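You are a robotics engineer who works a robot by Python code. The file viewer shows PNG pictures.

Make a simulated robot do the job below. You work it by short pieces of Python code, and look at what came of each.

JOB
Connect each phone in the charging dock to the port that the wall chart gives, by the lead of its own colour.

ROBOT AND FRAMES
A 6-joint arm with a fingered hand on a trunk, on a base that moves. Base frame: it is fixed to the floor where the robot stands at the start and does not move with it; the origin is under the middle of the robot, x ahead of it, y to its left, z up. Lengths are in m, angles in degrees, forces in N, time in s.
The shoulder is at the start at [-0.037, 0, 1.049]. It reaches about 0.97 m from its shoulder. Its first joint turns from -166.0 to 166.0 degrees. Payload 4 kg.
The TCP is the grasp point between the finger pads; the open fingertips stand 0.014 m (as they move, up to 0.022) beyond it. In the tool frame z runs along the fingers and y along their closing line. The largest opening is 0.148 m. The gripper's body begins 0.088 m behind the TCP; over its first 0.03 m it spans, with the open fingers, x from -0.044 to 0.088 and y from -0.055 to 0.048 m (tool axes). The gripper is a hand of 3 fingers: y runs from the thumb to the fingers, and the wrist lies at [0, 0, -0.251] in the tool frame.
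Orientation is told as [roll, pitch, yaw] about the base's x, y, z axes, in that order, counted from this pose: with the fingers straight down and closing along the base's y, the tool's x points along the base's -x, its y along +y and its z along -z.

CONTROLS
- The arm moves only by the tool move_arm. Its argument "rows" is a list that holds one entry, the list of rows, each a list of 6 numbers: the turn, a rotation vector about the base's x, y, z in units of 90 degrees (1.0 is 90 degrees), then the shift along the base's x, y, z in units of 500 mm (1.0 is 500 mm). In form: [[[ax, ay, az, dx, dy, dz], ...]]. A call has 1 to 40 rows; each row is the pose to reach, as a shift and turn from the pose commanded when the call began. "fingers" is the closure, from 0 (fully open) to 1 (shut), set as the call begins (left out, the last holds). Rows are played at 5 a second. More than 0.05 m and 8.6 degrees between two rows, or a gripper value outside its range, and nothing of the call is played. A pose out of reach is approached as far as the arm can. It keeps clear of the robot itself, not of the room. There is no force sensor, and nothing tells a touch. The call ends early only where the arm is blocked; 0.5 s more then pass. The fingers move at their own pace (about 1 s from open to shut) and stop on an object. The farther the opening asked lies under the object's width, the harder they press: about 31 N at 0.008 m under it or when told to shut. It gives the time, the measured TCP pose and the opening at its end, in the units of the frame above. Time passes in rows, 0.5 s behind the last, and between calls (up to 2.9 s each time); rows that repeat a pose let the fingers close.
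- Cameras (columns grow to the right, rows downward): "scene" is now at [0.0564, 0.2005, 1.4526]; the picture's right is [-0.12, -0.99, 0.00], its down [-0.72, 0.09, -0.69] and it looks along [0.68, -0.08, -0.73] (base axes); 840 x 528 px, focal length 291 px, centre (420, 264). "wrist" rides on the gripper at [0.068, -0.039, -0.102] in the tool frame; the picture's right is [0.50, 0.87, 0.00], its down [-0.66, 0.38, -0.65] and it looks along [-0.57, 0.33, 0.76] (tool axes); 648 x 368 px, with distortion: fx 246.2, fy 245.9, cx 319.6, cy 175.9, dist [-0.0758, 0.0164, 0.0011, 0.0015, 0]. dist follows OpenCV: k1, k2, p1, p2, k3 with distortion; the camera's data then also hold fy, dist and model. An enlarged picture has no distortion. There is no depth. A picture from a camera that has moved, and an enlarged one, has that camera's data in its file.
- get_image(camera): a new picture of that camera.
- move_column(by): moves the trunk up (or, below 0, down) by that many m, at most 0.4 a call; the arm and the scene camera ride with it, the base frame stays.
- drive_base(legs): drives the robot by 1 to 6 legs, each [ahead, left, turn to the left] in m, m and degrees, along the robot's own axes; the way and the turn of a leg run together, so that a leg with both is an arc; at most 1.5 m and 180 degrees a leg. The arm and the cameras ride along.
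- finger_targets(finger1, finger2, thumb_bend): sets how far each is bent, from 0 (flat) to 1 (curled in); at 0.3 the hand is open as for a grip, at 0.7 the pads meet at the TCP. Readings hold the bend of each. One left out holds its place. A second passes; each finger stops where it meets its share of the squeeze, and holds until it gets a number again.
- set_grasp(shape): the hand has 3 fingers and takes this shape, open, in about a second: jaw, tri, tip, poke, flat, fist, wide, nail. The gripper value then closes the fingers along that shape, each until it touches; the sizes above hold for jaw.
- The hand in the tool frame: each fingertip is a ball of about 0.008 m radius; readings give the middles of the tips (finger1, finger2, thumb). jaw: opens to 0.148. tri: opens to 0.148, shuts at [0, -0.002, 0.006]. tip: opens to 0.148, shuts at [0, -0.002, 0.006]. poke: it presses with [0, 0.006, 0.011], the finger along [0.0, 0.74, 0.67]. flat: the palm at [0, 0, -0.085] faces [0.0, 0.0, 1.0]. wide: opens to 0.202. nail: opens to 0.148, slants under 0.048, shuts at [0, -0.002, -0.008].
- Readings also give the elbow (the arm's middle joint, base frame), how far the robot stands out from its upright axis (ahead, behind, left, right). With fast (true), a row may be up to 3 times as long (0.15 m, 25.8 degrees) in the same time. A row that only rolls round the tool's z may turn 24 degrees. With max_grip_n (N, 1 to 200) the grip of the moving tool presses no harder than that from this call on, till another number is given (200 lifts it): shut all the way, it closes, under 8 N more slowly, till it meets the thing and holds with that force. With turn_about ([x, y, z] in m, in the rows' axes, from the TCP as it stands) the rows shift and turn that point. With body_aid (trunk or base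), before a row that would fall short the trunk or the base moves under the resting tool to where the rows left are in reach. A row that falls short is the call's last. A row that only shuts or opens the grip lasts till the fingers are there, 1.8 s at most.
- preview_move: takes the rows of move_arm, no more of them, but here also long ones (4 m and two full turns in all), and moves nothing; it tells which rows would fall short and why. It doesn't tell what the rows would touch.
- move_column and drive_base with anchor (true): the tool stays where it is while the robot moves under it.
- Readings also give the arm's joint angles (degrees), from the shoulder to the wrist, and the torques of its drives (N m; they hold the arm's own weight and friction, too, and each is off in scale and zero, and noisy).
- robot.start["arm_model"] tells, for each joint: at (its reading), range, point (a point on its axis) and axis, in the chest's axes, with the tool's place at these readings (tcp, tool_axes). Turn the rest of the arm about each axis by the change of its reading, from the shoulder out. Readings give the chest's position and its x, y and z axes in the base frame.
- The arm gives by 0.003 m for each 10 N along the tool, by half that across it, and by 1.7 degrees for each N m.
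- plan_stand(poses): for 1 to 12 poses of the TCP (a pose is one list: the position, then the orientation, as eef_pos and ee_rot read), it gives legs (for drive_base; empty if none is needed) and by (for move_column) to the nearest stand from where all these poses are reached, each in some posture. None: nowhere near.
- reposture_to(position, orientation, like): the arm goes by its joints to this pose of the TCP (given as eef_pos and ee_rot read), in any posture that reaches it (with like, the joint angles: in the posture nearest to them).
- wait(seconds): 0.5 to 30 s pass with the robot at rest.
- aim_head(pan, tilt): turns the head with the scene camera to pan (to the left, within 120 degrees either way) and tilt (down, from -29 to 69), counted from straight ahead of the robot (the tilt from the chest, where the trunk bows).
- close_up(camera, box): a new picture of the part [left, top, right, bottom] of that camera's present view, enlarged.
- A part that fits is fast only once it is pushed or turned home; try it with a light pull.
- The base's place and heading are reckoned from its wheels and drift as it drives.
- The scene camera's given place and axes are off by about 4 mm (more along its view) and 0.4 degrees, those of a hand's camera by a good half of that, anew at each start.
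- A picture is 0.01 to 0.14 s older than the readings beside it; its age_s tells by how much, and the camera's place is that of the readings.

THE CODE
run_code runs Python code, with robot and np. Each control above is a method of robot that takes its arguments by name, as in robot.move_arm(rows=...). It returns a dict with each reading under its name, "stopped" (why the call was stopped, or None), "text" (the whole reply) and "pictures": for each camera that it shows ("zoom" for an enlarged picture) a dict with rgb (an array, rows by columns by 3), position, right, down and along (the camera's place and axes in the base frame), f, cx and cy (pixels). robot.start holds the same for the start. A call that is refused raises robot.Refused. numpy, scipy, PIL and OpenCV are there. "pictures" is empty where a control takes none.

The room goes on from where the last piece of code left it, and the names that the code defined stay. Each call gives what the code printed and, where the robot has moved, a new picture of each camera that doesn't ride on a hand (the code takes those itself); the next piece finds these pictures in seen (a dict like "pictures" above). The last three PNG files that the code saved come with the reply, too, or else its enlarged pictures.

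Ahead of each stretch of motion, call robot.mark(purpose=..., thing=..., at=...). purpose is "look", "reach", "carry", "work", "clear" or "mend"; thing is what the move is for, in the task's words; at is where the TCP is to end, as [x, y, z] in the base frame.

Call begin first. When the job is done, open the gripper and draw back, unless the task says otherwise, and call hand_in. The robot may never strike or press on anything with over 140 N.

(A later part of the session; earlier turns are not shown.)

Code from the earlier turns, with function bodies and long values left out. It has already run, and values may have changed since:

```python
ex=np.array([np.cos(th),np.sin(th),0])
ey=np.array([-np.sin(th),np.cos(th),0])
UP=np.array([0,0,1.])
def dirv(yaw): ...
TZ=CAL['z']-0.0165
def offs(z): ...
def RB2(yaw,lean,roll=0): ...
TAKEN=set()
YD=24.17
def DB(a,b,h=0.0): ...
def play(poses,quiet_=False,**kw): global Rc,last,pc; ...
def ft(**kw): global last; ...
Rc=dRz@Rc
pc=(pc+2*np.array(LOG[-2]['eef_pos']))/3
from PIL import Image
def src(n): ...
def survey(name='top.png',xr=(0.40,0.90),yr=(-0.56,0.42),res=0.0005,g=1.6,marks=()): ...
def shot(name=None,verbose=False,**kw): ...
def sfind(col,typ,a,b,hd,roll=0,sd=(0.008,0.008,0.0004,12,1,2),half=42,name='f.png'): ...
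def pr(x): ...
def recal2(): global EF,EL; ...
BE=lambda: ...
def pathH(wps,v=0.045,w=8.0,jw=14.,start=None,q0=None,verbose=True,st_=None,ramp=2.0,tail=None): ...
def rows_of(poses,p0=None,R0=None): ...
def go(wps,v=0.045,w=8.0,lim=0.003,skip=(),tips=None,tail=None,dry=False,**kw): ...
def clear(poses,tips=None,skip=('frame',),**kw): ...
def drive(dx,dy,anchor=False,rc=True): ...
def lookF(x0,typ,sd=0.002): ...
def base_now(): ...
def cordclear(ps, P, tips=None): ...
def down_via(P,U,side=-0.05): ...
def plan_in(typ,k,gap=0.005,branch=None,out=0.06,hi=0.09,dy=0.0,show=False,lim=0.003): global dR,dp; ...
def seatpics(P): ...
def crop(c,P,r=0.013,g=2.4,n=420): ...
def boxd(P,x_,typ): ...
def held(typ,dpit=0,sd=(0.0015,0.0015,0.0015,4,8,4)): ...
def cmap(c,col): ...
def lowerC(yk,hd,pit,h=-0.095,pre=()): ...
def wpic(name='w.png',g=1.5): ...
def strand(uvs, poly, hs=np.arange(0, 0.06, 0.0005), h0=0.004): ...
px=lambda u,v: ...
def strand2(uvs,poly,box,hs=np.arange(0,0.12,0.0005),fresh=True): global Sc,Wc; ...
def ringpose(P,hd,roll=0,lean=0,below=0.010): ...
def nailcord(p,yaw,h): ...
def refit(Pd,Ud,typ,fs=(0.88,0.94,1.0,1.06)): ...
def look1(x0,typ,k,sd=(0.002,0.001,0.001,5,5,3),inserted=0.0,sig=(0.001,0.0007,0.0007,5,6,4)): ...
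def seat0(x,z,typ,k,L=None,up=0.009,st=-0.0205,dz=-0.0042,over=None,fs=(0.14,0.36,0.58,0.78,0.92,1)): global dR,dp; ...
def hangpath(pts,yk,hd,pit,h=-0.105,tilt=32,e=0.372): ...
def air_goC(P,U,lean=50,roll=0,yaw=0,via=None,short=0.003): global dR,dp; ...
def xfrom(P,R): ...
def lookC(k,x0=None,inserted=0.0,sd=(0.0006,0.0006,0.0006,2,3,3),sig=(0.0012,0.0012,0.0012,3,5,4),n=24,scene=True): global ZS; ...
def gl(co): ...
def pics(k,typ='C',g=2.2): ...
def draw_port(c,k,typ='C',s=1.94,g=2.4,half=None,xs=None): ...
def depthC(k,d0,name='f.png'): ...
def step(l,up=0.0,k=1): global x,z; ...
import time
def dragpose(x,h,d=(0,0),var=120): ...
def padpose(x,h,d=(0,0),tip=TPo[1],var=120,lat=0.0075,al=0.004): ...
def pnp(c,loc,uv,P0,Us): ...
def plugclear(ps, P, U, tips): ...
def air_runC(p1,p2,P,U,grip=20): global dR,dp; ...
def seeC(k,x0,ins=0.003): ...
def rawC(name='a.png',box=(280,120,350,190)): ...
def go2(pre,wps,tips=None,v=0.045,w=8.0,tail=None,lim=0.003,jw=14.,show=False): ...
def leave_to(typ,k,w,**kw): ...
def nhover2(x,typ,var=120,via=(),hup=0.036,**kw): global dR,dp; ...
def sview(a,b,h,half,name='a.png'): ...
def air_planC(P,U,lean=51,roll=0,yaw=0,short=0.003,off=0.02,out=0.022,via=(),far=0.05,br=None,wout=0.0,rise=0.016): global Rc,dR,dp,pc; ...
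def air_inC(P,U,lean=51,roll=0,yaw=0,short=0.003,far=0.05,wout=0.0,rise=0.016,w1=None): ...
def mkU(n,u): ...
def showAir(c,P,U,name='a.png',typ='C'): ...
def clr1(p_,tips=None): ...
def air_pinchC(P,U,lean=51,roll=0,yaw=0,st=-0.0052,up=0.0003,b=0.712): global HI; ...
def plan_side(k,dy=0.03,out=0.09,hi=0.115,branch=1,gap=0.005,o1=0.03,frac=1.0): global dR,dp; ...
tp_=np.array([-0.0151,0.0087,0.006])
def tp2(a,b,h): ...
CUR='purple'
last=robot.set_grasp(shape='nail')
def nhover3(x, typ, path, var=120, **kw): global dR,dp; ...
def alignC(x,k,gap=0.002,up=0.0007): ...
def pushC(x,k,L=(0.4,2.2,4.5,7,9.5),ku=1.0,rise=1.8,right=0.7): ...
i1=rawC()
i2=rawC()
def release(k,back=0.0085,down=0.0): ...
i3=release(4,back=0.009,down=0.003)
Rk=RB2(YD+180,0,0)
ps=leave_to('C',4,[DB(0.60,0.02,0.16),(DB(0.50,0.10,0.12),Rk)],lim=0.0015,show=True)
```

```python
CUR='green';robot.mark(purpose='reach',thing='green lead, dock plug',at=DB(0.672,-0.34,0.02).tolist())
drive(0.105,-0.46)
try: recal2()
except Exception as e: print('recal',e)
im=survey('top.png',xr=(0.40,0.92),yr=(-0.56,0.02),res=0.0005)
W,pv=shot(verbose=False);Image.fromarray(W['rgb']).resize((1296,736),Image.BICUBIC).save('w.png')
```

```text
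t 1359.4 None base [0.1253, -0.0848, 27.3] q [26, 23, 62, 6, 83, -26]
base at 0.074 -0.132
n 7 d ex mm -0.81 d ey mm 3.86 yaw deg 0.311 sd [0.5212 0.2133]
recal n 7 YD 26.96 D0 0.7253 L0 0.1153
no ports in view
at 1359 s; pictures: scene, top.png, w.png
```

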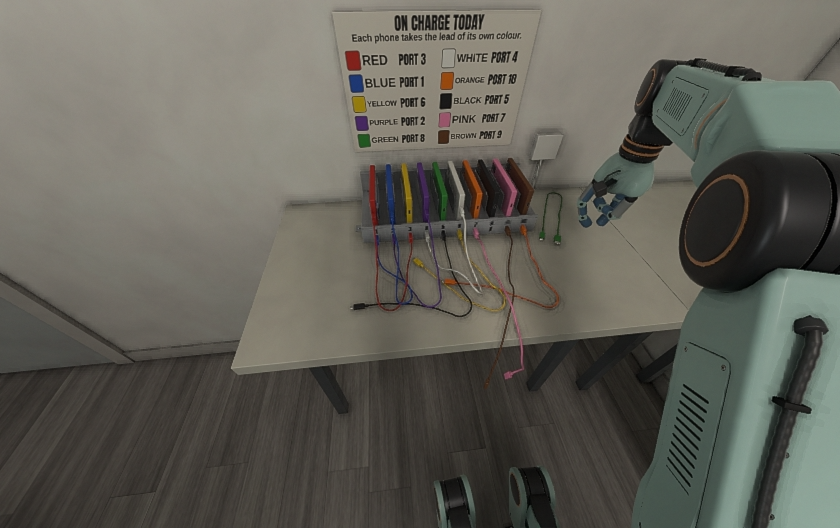

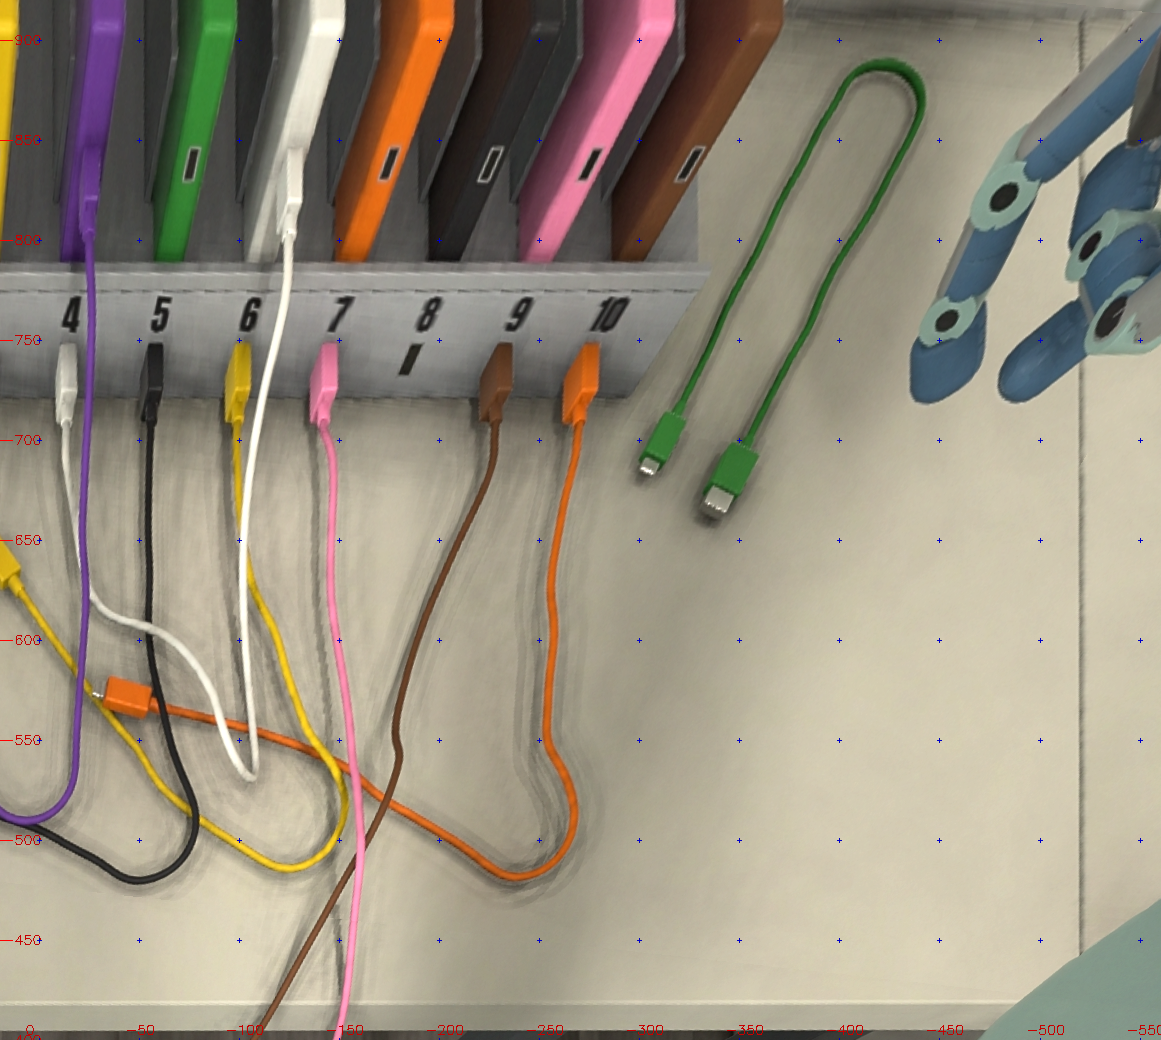

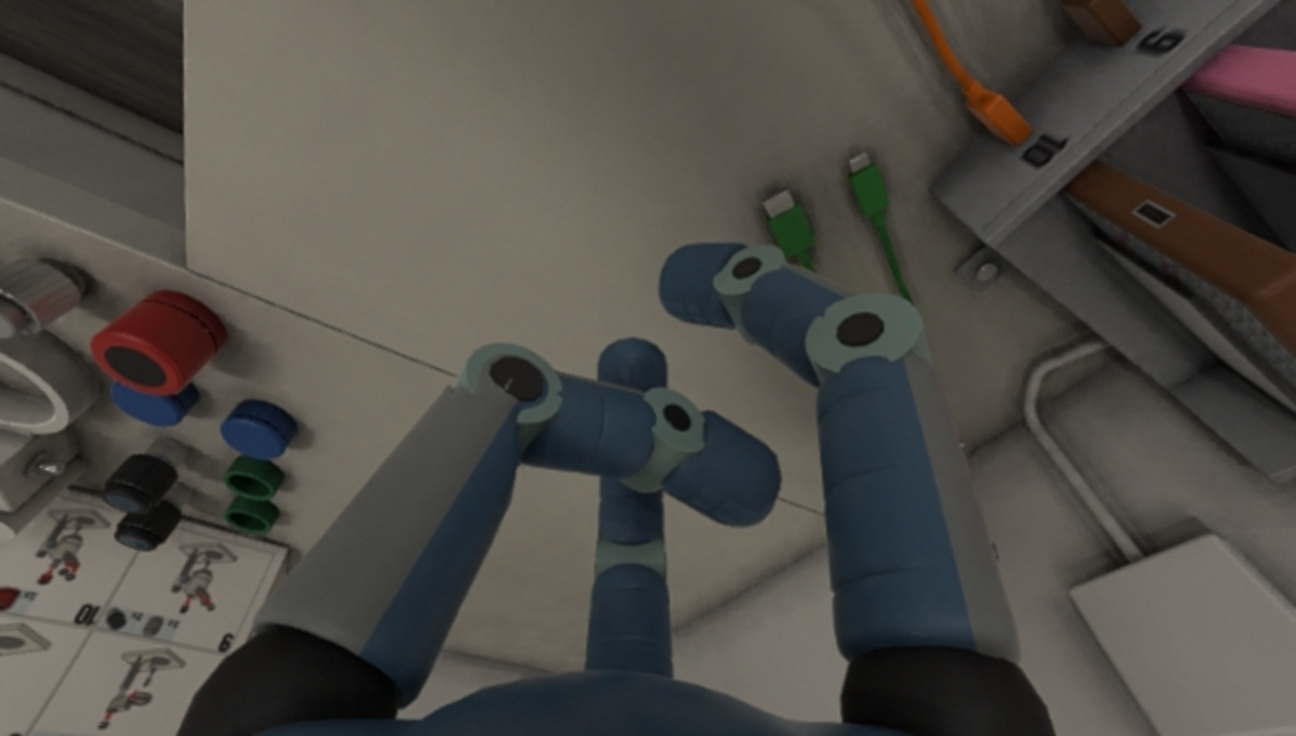

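```python
xg=sfind('green','A',0.682,-0.345,156);xgc=sfind('green','C',0.698,-0.311,156,name='g.png')
dp,dR=np.array([0,0,0.0003]),np.eye(3);Rk=RB2(YD+240,0,0)
a_=dirv(xg[3]);n_=-np.cross(UP,a_);S0=xg[:3]+n_*0.0195+a_*0.003;s0=(S0@ex,S0@ey);print(s0)
ps=go([tp2(s0[0]-0.01,s0[1]-0.004,0.06),tp2(*s0,0.026)],tips=np.array(last['fingertips']),dry=True,tail=3);print(np.round(pathH.q[-1]))
robot.mark(purpose='reach',thing='green lead, dock plug (nudge it clear of the phone plug)',at=ps[-1][0].tolist());play(ps)
x,z=lookF(xg,'A');pr(x);xg=x.copy();o_=offs(z)[0];print(o_*1e3)
```

```text
fit A [0.767  0.0015 0.8027] [178.    7.5   1.8] inl 95/149 sc 37 sd [0.4  0.09 0.3 ] [0.2 0.3 0.8] | others [(35, 2), (33, 2)]
green A [ 684.3 -346.3    3.5  151.     7.5    1.8]
fit C [0.7659 0.0394 0.8022] [179.1   2.5   2. ] inl 64/104 sc 18 sd [0.41 0.09 0.3 ] [0.4 0.5 1.6] | others [(17, 2), (17, 2)]
green C [ 700.5 -312.1    3.   152.2    2.5    2. ]
(np.float64(0.6911703558113713), np.float64(-0.3278220207249449))
rows 11 way [[26, 23, 62, 6, 83, -27], [21, 33, 53, 5, 82, -81], [20, 35, 54, 5, 78, -80]] J2min 23 J3 53 62 |J5|min 78
clearance all > 12 mm
[ 20.  35.  54.   5.  78. -80.]
t 1362.0 tips [[14.8, 8.4, 5.9], [-15.1, 7.9, 5.5], [-0.3, 27.8, -38.1]] q [20, 35, 54, 4, 78, -80] tq [2.9, -25.86, -7.41, 0.23, -0.03, 0.11] err [ 0.2  1.8 -0.4]
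fitJ A [ 683.38 -346.59    4.08] [153.    0.7  -0.1] inl ['181/216'] sd [0.07 0.02 0.09] [0.1 0.2 0.3]
  plug frame: L [  2.5 -21.4  21.6] R [ 32.4 -23.4  20.9] heights L,R [25.8 25.4] hand [-93.    0.2  -0.1]
  tips (along,left,up) F1,F2,T [[32.4, -23.4, 21.0], [2.5, -21.3, 21.7], [16.7, -42.1, 65.1]] heights [25.4 25.8 69.3] handB [-120.     0.2   -0.1]
plug [ 683.4 -346.6    4.1  153.     0.7   -0.1] bend [0.65, 0.65, 0.99]
[ 0.6584 -1.8506  0.9634]
at 1362 s; pictures: scene, g.png, w.png, f.png
```

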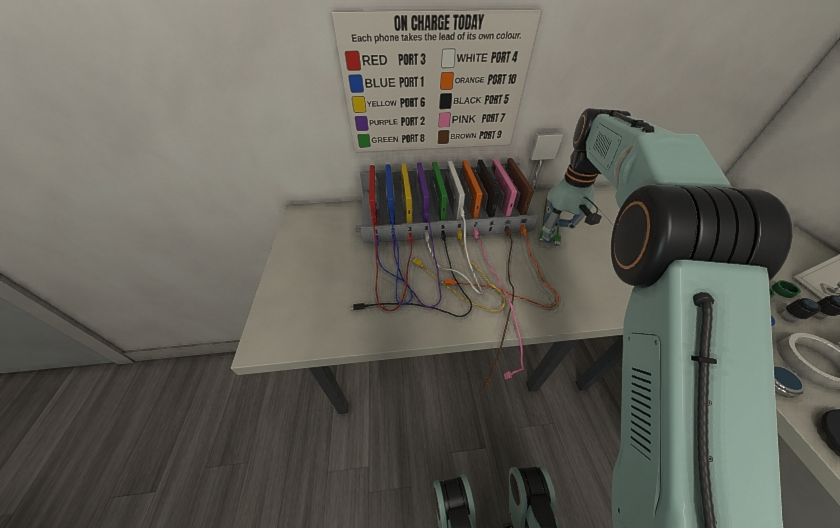

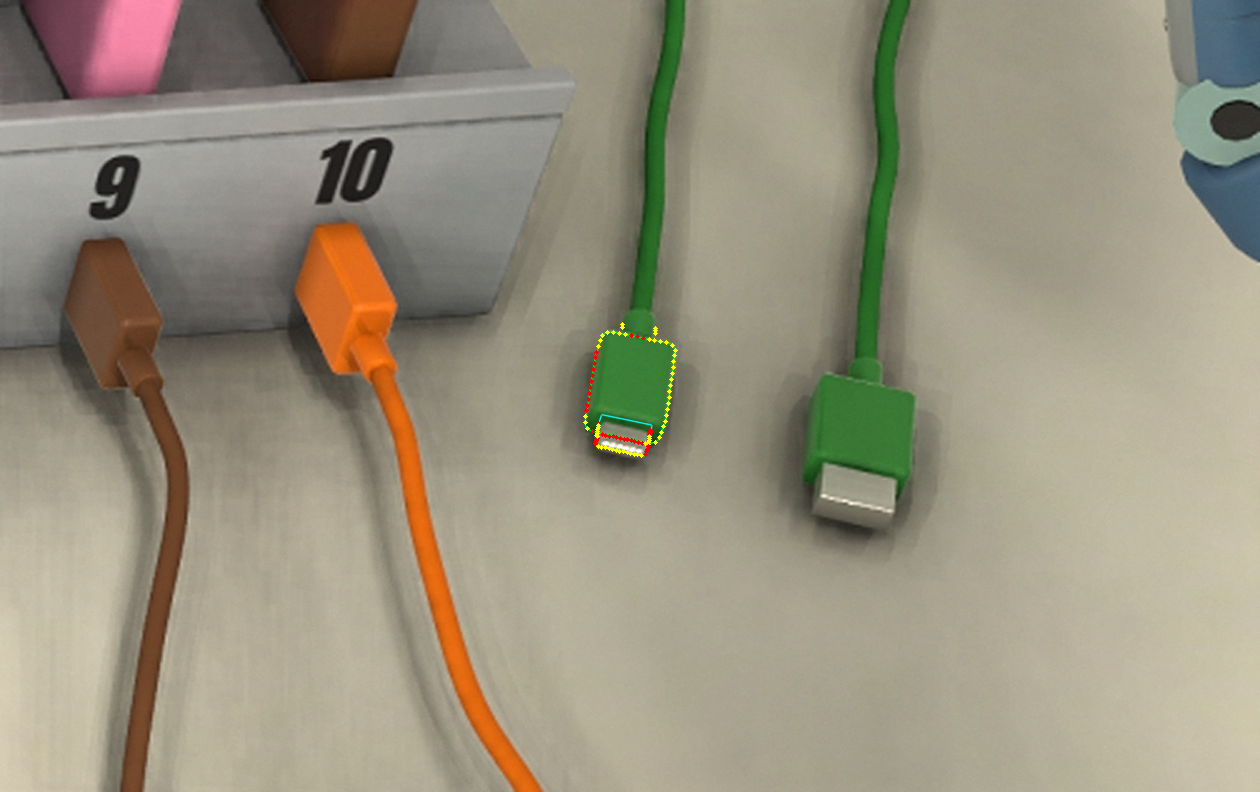

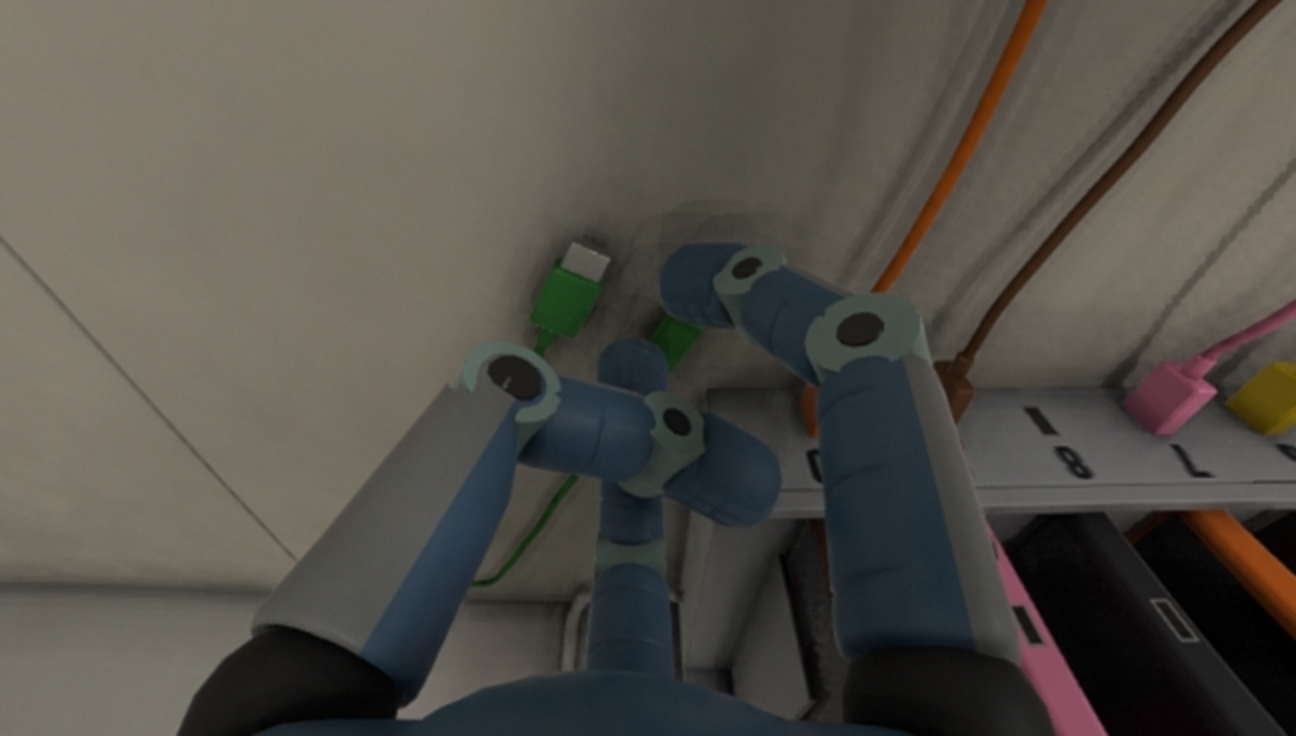

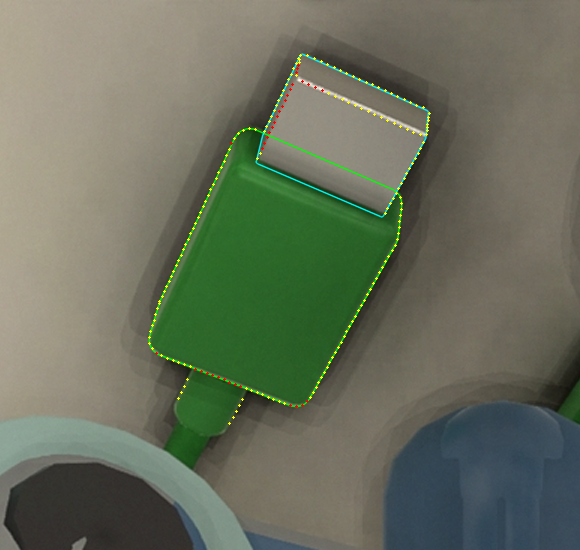

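```python
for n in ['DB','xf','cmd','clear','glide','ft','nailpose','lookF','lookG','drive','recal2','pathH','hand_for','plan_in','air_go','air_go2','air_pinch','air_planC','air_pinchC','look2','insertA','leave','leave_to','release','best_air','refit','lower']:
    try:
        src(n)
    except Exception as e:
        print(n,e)
print(BE()@(xg[:3]-[0,0,TZ])*1e3, xg)
z=sview(0.69,-0.34,0.005,60)
```

```text
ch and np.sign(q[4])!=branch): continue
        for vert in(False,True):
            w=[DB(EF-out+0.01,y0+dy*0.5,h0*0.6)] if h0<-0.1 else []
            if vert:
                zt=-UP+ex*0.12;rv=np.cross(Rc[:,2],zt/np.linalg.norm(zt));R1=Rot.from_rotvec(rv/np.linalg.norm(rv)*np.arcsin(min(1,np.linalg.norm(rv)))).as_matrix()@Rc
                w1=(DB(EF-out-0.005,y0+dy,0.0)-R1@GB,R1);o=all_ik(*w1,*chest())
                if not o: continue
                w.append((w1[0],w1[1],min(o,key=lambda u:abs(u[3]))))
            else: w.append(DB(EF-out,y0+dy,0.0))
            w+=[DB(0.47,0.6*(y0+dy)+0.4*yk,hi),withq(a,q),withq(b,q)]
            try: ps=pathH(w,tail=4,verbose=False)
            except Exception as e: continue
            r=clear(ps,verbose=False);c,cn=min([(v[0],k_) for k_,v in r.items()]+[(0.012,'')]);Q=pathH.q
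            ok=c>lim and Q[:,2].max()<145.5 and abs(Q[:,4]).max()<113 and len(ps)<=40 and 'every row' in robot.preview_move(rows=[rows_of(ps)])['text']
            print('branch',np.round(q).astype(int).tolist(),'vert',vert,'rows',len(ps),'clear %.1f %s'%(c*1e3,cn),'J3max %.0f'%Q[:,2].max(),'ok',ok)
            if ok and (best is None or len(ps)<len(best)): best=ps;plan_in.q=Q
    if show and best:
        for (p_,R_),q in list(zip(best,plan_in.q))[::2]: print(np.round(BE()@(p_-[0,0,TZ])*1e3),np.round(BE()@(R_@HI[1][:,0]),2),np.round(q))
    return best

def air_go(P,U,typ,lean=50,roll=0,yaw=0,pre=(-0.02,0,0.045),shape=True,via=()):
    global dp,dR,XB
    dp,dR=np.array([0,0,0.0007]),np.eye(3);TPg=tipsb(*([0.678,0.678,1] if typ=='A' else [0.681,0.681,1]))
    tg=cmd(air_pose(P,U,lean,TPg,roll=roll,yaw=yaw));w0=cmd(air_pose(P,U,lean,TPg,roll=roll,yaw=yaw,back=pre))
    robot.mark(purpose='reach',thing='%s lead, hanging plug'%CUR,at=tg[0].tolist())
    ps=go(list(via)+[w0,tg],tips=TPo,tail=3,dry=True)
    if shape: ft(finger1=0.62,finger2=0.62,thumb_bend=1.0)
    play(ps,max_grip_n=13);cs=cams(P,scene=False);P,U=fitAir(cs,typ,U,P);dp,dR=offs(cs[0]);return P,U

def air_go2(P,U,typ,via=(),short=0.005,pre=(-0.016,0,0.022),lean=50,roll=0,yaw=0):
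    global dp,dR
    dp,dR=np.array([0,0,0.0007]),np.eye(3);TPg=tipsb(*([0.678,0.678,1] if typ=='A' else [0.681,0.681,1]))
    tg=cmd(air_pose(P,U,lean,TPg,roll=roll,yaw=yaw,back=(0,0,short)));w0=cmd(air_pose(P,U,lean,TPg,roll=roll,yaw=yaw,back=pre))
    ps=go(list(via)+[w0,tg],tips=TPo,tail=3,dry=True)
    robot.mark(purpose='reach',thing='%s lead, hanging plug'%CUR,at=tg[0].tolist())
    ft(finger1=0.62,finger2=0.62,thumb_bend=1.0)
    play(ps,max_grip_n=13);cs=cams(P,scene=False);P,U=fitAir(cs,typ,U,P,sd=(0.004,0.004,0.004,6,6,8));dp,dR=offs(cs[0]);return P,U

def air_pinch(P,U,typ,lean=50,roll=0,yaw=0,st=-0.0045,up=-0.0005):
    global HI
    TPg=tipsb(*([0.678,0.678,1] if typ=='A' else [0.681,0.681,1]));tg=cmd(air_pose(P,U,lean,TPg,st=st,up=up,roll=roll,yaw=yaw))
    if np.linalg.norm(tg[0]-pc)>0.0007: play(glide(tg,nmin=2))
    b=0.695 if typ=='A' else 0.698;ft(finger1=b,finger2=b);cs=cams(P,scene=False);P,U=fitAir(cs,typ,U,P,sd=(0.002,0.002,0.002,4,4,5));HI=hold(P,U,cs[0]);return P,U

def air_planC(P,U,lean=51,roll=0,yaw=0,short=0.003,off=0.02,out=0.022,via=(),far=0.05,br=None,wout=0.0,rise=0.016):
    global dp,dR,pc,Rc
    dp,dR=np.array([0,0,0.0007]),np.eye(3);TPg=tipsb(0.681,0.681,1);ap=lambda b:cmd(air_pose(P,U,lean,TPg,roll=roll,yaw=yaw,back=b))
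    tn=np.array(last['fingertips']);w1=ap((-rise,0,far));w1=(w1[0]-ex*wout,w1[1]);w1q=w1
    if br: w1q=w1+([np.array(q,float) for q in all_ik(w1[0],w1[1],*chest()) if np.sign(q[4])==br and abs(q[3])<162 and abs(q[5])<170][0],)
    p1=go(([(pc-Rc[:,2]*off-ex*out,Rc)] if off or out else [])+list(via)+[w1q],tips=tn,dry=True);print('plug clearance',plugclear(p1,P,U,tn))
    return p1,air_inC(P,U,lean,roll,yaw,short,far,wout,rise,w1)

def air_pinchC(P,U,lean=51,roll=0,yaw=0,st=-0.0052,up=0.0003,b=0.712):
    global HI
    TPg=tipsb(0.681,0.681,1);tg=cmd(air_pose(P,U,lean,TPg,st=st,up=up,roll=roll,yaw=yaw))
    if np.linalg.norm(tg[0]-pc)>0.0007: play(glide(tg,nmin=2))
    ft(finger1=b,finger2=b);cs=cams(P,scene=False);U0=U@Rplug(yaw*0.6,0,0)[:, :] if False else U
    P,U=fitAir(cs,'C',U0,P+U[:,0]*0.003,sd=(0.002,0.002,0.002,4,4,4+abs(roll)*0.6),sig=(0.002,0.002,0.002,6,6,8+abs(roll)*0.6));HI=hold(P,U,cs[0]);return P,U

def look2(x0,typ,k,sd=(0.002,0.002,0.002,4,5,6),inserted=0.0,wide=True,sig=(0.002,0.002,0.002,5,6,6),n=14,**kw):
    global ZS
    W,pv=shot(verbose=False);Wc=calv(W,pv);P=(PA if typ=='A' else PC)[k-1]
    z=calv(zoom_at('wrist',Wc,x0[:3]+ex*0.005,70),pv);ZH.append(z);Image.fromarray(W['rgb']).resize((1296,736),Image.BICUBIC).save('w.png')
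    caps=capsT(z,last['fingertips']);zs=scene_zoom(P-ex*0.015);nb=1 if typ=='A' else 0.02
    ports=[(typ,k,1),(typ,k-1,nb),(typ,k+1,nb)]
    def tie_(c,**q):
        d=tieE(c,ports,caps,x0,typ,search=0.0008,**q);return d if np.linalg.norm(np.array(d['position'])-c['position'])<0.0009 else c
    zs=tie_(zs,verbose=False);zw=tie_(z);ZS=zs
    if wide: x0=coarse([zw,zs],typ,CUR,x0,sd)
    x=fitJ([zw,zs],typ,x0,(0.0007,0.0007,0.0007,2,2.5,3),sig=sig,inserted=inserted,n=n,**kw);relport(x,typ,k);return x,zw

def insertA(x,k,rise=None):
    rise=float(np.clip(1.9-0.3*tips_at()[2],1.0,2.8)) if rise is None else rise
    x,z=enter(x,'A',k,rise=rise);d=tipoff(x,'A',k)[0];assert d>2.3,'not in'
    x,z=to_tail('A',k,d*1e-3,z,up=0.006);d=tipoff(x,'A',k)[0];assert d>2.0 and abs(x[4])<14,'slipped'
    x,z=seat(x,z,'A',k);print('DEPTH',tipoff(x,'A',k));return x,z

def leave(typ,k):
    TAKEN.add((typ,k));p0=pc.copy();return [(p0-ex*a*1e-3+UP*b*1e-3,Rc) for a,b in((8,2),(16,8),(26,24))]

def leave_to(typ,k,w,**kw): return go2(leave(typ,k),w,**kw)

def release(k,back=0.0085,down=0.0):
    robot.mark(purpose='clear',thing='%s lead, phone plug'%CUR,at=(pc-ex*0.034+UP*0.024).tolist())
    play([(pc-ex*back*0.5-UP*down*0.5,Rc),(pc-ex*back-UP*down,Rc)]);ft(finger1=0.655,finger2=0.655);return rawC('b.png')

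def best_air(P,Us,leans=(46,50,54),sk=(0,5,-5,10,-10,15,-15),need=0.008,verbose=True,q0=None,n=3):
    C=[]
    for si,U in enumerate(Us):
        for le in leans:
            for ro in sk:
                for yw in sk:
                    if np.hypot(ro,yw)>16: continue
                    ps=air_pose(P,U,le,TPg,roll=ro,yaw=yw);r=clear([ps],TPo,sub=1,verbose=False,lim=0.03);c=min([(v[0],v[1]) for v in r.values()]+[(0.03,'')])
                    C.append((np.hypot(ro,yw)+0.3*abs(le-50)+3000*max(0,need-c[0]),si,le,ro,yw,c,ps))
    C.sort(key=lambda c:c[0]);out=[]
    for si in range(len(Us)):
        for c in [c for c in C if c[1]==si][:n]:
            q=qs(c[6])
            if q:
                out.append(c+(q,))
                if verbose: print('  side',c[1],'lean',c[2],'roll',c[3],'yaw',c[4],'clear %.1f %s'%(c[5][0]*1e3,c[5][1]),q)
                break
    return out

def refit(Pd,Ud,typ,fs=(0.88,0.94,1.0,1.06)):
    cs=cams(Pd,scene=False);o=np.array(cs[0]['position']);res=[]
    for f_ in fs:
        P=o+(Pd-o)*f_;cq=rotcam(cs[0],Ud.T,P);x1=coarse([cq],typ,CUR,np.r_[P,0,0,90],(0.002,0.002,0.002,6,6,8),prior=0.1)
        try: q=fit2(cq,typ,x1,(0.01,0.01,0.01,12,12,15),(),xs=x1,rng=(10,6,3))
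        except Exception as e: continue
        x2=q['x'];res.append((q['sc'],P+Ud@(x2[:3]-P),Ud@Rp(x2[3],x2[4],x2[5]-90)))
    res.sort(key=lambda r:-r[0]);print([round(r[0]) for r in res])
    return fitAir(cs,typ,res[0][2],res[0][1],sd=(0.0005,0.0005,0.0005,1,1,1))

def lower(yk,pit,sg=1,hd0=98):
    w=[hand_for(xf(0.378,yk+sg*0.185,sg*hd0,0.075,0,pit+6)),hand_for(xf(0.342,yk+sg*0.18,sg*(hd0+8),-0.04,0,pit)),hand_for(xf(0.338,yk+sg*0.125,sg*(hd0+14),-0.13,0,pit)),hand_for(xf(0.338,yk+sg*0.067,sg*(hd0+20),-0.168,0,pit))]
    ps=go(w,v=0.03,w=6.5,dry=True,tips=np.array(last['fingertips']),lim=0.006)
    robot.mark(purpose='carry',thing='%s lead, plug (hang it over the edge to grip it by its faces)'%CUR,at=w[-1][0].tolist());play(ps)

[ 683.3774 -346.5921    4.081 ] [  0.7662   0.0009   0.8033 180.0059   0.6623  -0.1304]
at 1362 s; pictures: a.png
```

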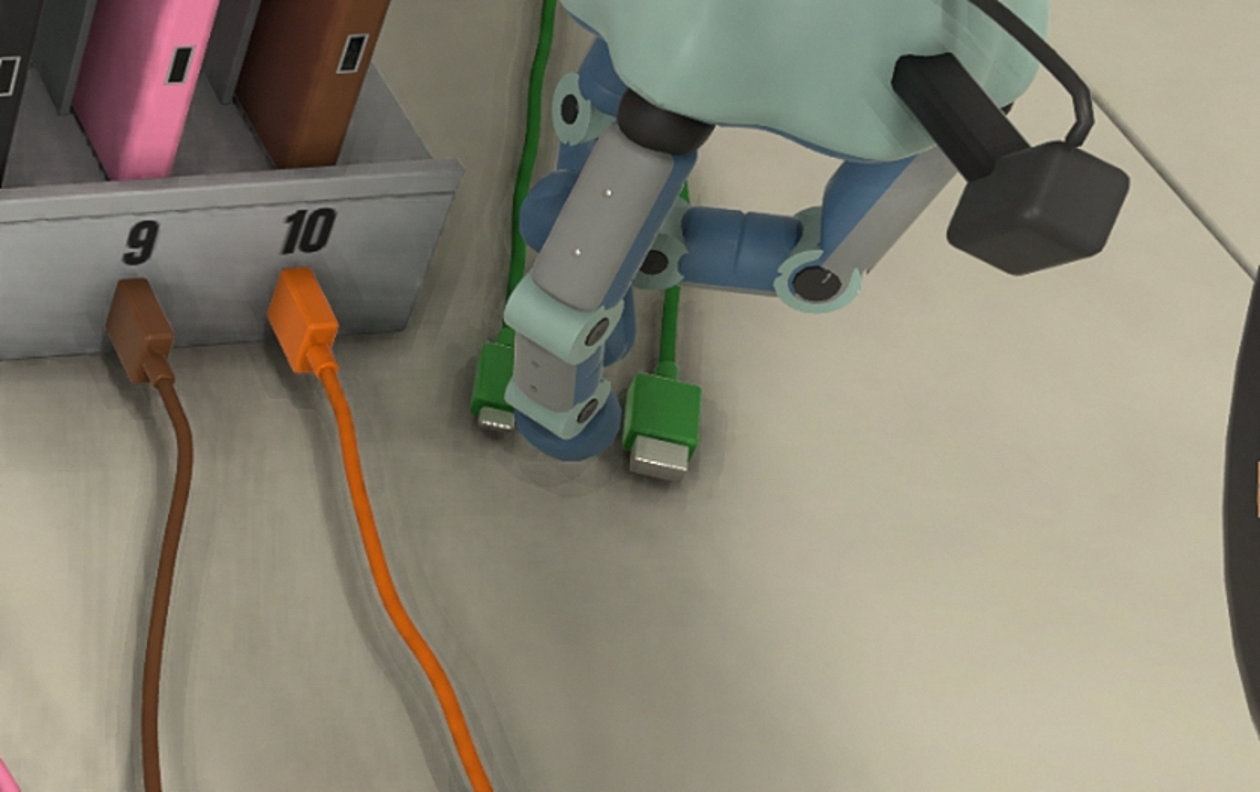

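```python
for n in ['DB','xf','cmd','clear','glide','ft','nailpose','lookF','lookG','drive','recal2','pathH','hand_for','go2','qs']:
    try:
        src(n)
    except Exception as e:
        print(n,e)
S=robot.get_image(camera='scene')['pictures']['scene'];Image.fromarray(S['rgb']).resize((1680,1056),Image.BICUBIC).save('s.png')
W=robot.get_image(camera='wrist')['pictures']['wrist'];Image.fromarray(W['rgb']).resize((1296,736),Image.BICUBIC).save('w.png')
print(dp,dR,o_,s0,tp_,BE()@(pc-[0,0,TZ])*1e3)
```

```text
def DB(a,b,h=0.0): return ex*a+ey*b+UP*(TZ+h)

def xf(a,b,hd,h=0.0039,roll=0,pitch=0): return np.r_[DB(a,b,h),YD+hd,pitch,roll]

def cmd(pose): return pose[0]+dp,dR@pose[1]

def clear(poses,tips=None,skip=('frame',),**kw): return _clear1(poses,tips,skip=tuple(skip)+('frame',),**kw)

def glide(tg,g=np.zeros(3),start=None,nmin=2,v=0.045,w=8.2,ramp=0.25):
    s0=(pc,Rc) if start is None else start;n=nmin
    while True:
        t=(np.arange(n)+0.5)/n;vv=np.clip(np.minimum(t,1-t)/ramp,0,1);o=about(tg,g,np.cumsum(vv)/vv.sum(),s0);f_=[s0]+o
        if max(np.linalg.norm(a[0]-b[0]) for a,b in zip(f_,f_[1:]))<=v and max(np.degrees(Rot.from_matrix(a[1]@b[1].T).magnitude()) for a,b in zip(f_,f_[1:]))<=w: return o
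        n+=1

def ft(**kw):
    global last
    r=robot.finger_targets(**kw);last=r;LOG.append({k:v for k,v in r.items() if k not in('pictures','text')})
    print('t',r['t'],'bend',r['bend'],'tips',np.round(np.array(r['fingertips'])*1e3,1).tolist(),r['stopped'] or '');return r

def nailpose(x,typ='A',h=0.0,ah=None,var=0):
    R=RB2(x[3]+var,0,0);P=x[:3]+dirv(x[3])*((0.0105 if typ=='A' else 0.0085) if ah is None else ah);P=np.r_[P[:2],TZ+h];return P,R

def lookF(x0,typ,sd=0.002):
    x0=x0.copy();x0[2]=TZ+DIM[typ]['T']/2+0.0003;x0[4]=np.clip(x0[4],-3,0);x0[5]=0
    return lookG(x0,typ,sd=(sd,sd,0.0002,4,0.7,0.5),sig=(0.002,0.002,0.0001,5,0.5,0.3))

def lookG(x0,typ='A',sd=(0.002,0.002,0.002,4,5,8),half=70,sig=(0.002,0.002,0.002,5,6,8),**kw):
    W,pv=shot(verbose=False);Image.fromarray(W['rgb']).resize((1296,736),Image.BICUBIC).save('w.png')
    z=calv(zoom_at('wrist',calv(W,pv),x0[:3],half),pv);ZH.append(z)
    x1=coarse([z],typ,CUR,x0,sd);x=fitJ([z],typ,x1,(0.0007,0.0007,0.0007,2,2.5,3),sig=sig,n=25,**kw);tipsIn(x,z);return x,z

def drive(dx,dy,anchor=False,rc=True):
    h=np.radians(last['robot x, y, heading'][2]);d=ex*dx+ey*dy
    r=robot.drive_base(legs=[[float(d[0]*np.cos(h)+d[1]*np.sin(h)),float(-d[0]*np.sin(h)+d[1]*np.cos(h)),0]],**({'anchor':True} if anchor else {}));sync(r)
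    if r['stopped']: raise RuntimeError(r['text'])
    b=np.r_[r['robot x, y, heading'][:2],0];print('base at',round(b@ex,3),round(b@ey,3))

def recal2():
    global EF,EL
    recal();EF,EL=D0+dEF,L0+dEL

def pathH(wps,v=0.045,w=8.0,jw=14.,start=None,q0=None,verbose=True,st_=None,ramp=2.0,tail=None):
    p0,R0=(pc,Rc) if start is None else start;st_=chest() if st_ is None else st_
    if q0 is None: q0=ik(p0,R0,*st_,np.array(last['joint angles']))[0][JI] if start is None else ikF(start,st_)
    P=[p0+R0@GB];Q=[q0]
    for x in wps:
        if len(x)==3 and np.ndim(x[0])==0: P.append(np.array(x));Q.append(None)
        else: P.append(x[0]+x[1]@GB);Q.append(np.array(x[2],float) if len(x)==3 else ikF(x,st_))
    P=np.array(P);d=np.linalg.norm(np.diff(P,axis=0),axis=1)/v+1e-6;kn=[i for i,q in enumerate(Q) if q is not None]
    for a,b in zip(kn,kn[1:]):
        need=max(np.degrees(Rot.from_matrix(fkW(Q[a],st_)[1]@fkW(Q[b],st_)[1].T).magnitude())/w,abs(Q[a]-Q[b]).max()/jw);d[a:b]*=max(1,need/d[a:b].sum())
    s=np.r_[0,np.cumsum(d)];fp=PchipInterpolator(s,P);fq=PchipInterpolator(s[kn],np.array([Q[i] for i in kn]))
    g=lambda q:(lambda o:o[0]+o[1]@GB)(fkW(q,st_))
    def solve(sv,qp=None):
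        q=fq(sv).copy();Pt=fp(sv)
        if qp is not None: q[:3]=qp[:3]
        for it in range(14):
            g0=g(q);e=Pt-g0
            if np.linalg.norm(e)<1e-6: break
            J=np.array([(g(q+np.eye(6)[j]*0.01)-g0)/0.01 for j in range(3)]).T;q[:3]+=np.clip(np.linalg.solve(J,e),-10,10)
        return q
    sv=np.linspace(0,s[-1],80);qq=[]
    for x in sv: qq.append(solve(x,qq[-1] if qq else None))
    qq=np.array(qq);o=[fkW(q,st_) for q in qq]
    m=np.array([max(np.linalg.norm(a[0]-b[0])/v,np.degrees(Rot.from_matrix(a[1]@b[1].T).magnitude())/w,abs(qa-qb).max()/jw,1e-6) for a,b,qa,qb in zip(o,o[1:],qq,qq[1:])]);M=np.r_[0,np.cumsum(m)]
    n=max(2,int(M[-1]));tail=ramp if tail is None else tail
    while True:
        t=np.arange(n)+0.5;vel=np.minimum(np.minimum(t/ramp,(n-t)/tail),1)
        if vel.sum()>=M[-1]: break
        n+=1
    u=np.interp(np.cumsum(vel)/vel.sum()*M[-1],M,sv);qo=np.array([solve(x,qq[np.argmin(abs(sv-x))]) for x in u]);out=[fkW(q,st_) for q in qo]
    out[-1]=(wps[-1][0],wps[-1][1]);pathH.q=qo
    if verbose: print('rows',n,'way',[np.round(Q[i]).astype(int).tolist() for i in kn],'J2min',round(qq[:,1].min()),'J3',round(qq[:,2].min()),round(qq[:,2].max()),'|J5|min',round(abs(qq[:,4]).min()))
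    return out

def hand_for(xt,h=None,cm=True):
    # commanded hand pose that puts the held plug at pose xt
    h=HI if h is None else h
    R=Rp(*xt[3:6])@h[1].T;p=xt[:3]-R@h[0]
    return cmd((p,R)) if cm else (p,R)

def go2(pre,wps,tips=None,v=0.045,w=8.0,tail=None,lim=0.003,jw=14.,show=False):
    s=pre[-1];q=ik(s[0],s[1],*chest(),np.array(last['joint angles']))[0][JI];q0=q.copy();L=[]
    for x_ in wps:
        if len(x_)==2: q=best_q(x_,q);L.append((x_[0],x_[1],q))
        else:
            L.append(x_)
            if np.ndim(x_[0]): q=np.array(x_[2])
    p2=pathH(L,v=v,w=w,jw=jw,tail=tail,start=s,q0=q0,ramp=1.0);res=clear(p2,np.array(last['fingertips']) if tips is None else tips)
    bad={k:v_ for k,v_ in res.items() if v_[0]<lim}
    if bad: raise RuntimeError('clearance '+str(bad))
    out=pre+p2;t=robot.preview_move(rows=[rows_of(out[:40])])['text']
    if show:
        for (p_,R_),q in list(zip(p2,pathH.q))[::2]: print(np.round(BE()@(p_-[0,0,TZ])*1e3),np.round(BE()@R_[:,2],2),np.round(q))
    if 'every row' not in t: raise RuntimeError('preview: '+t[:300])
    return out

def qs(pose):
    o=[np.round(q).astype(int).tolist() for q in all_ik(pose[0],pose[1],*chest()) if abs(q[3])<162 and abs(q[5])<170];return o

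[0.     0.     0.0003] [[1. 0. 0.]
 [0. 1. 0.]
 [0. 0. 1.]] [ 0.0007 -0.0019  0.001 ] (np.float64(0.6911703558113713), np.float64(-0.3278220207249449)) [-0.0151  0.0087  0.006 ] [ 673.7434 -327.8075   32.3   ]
at 1362 s; pictures: s.png, w.png
```

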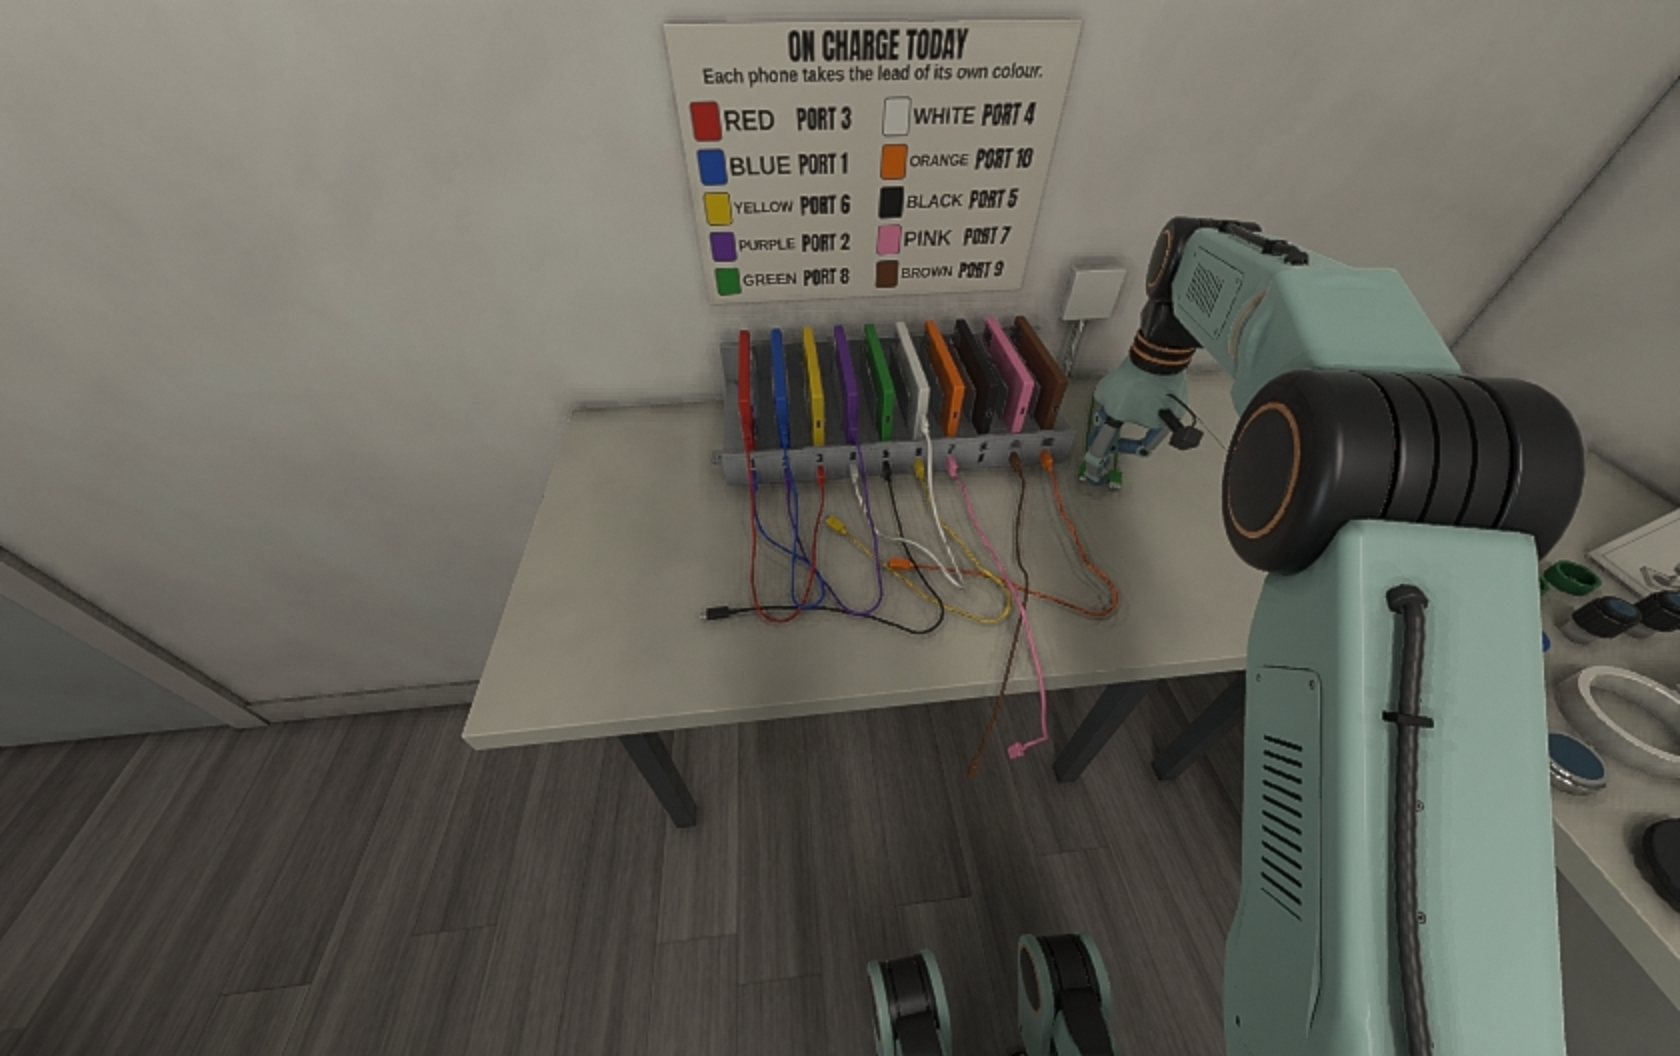

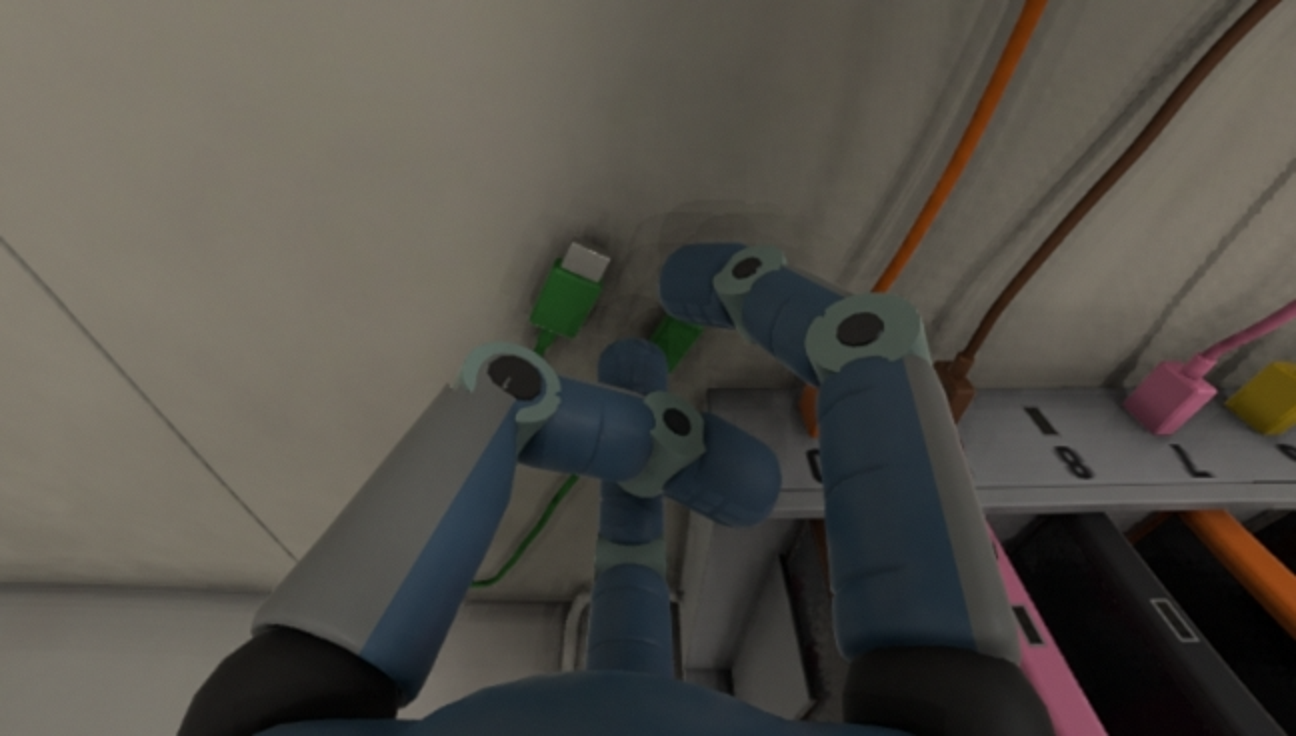

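```python
dp=np.array(o_);H=0.0112
tt=np.array(last['fingertips']);print(tt*1e3)
for p in [tp2(0.6908,-0.3283,H),tp2(0.672,-0.357,H)]:
    print([np.round(BE()@(p[0]-dp+p[1]@t-[0,0,TZ])*1e3).tolist() for t in tt])
ps=[tp2(0.691,-0.328,0.018),tp2(0.6908,-0.3283,0.0125),tp2(0.6905,-0.329,H)]+[tp2(0.6905+(0.672-0.6905)*s,-0.329+(-0.357+0.329)*s,H) for s in (0.15,0.4,0.68,0.9,1.0)]
print(clear(ps,tt))
print(robot.preview_move(rows=[rows_of(ps)])['text'][:200])
```

```text
[[ 14.8   8.4   5.9]
 [-15.1   7.9   5.5]
 [ -0.3  27.8 -38.1]]
[[665.0, -314.0, 11.0], [690.0, -329.0, 12.0], [688.0, -304.0, 55.0]]
[[646.0, -342.0, 11.0], [672.0, -358.0, 12.0], [669.0, -333.0, 55.0]]
clearance {'table': (4.3, 'F1tip', 2)}
{'table': (np.float64(0.004263449447731722), np.str_('F1tip'), 2)}
every row is in reach
fingertips at the last pose, as now bent (base frame): [[0.732, -0.013, 0.812], [0.762, -0.015, 0.812], [0.748, 0.005, 0.856]]
at 1362 s; pictures: scene
```

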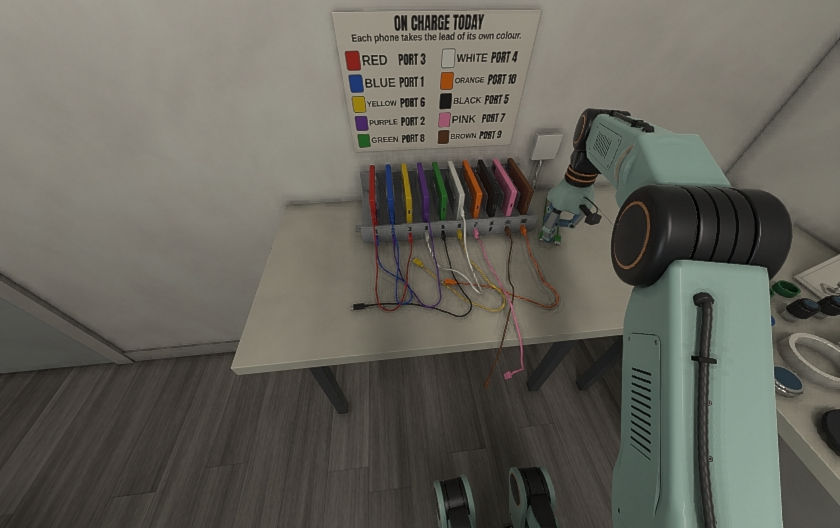

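```python
robot.mark(purpose='work',thing='green lead, dock plug (push it clear of the other plug)',at=ps[-1][0].tolist())
play(ps,max_grip_n=20)
W=robot.get_image(camera='wrist')['pictures']['wrist'];Image.fromarray(W['rgb']).resize((1296,736),Image.BICUBIC).save('w.png')
z=sview(0.68,-0.35,0.005,60)
```

```text
t 1363.9 tips [[14.8, 8.4, 5.9], [-15.1, 7.9, 5.5], [-0.3, 27.8, -38.1]] q [23, 34, 59, 5, 75, -83] tq [2.87, -24.86, -7.95, 0.07, 0.07, 0.14] err [-0.1 -0.7  0.1]
at 1364 s; pictures: scene, w.png, a.png
```

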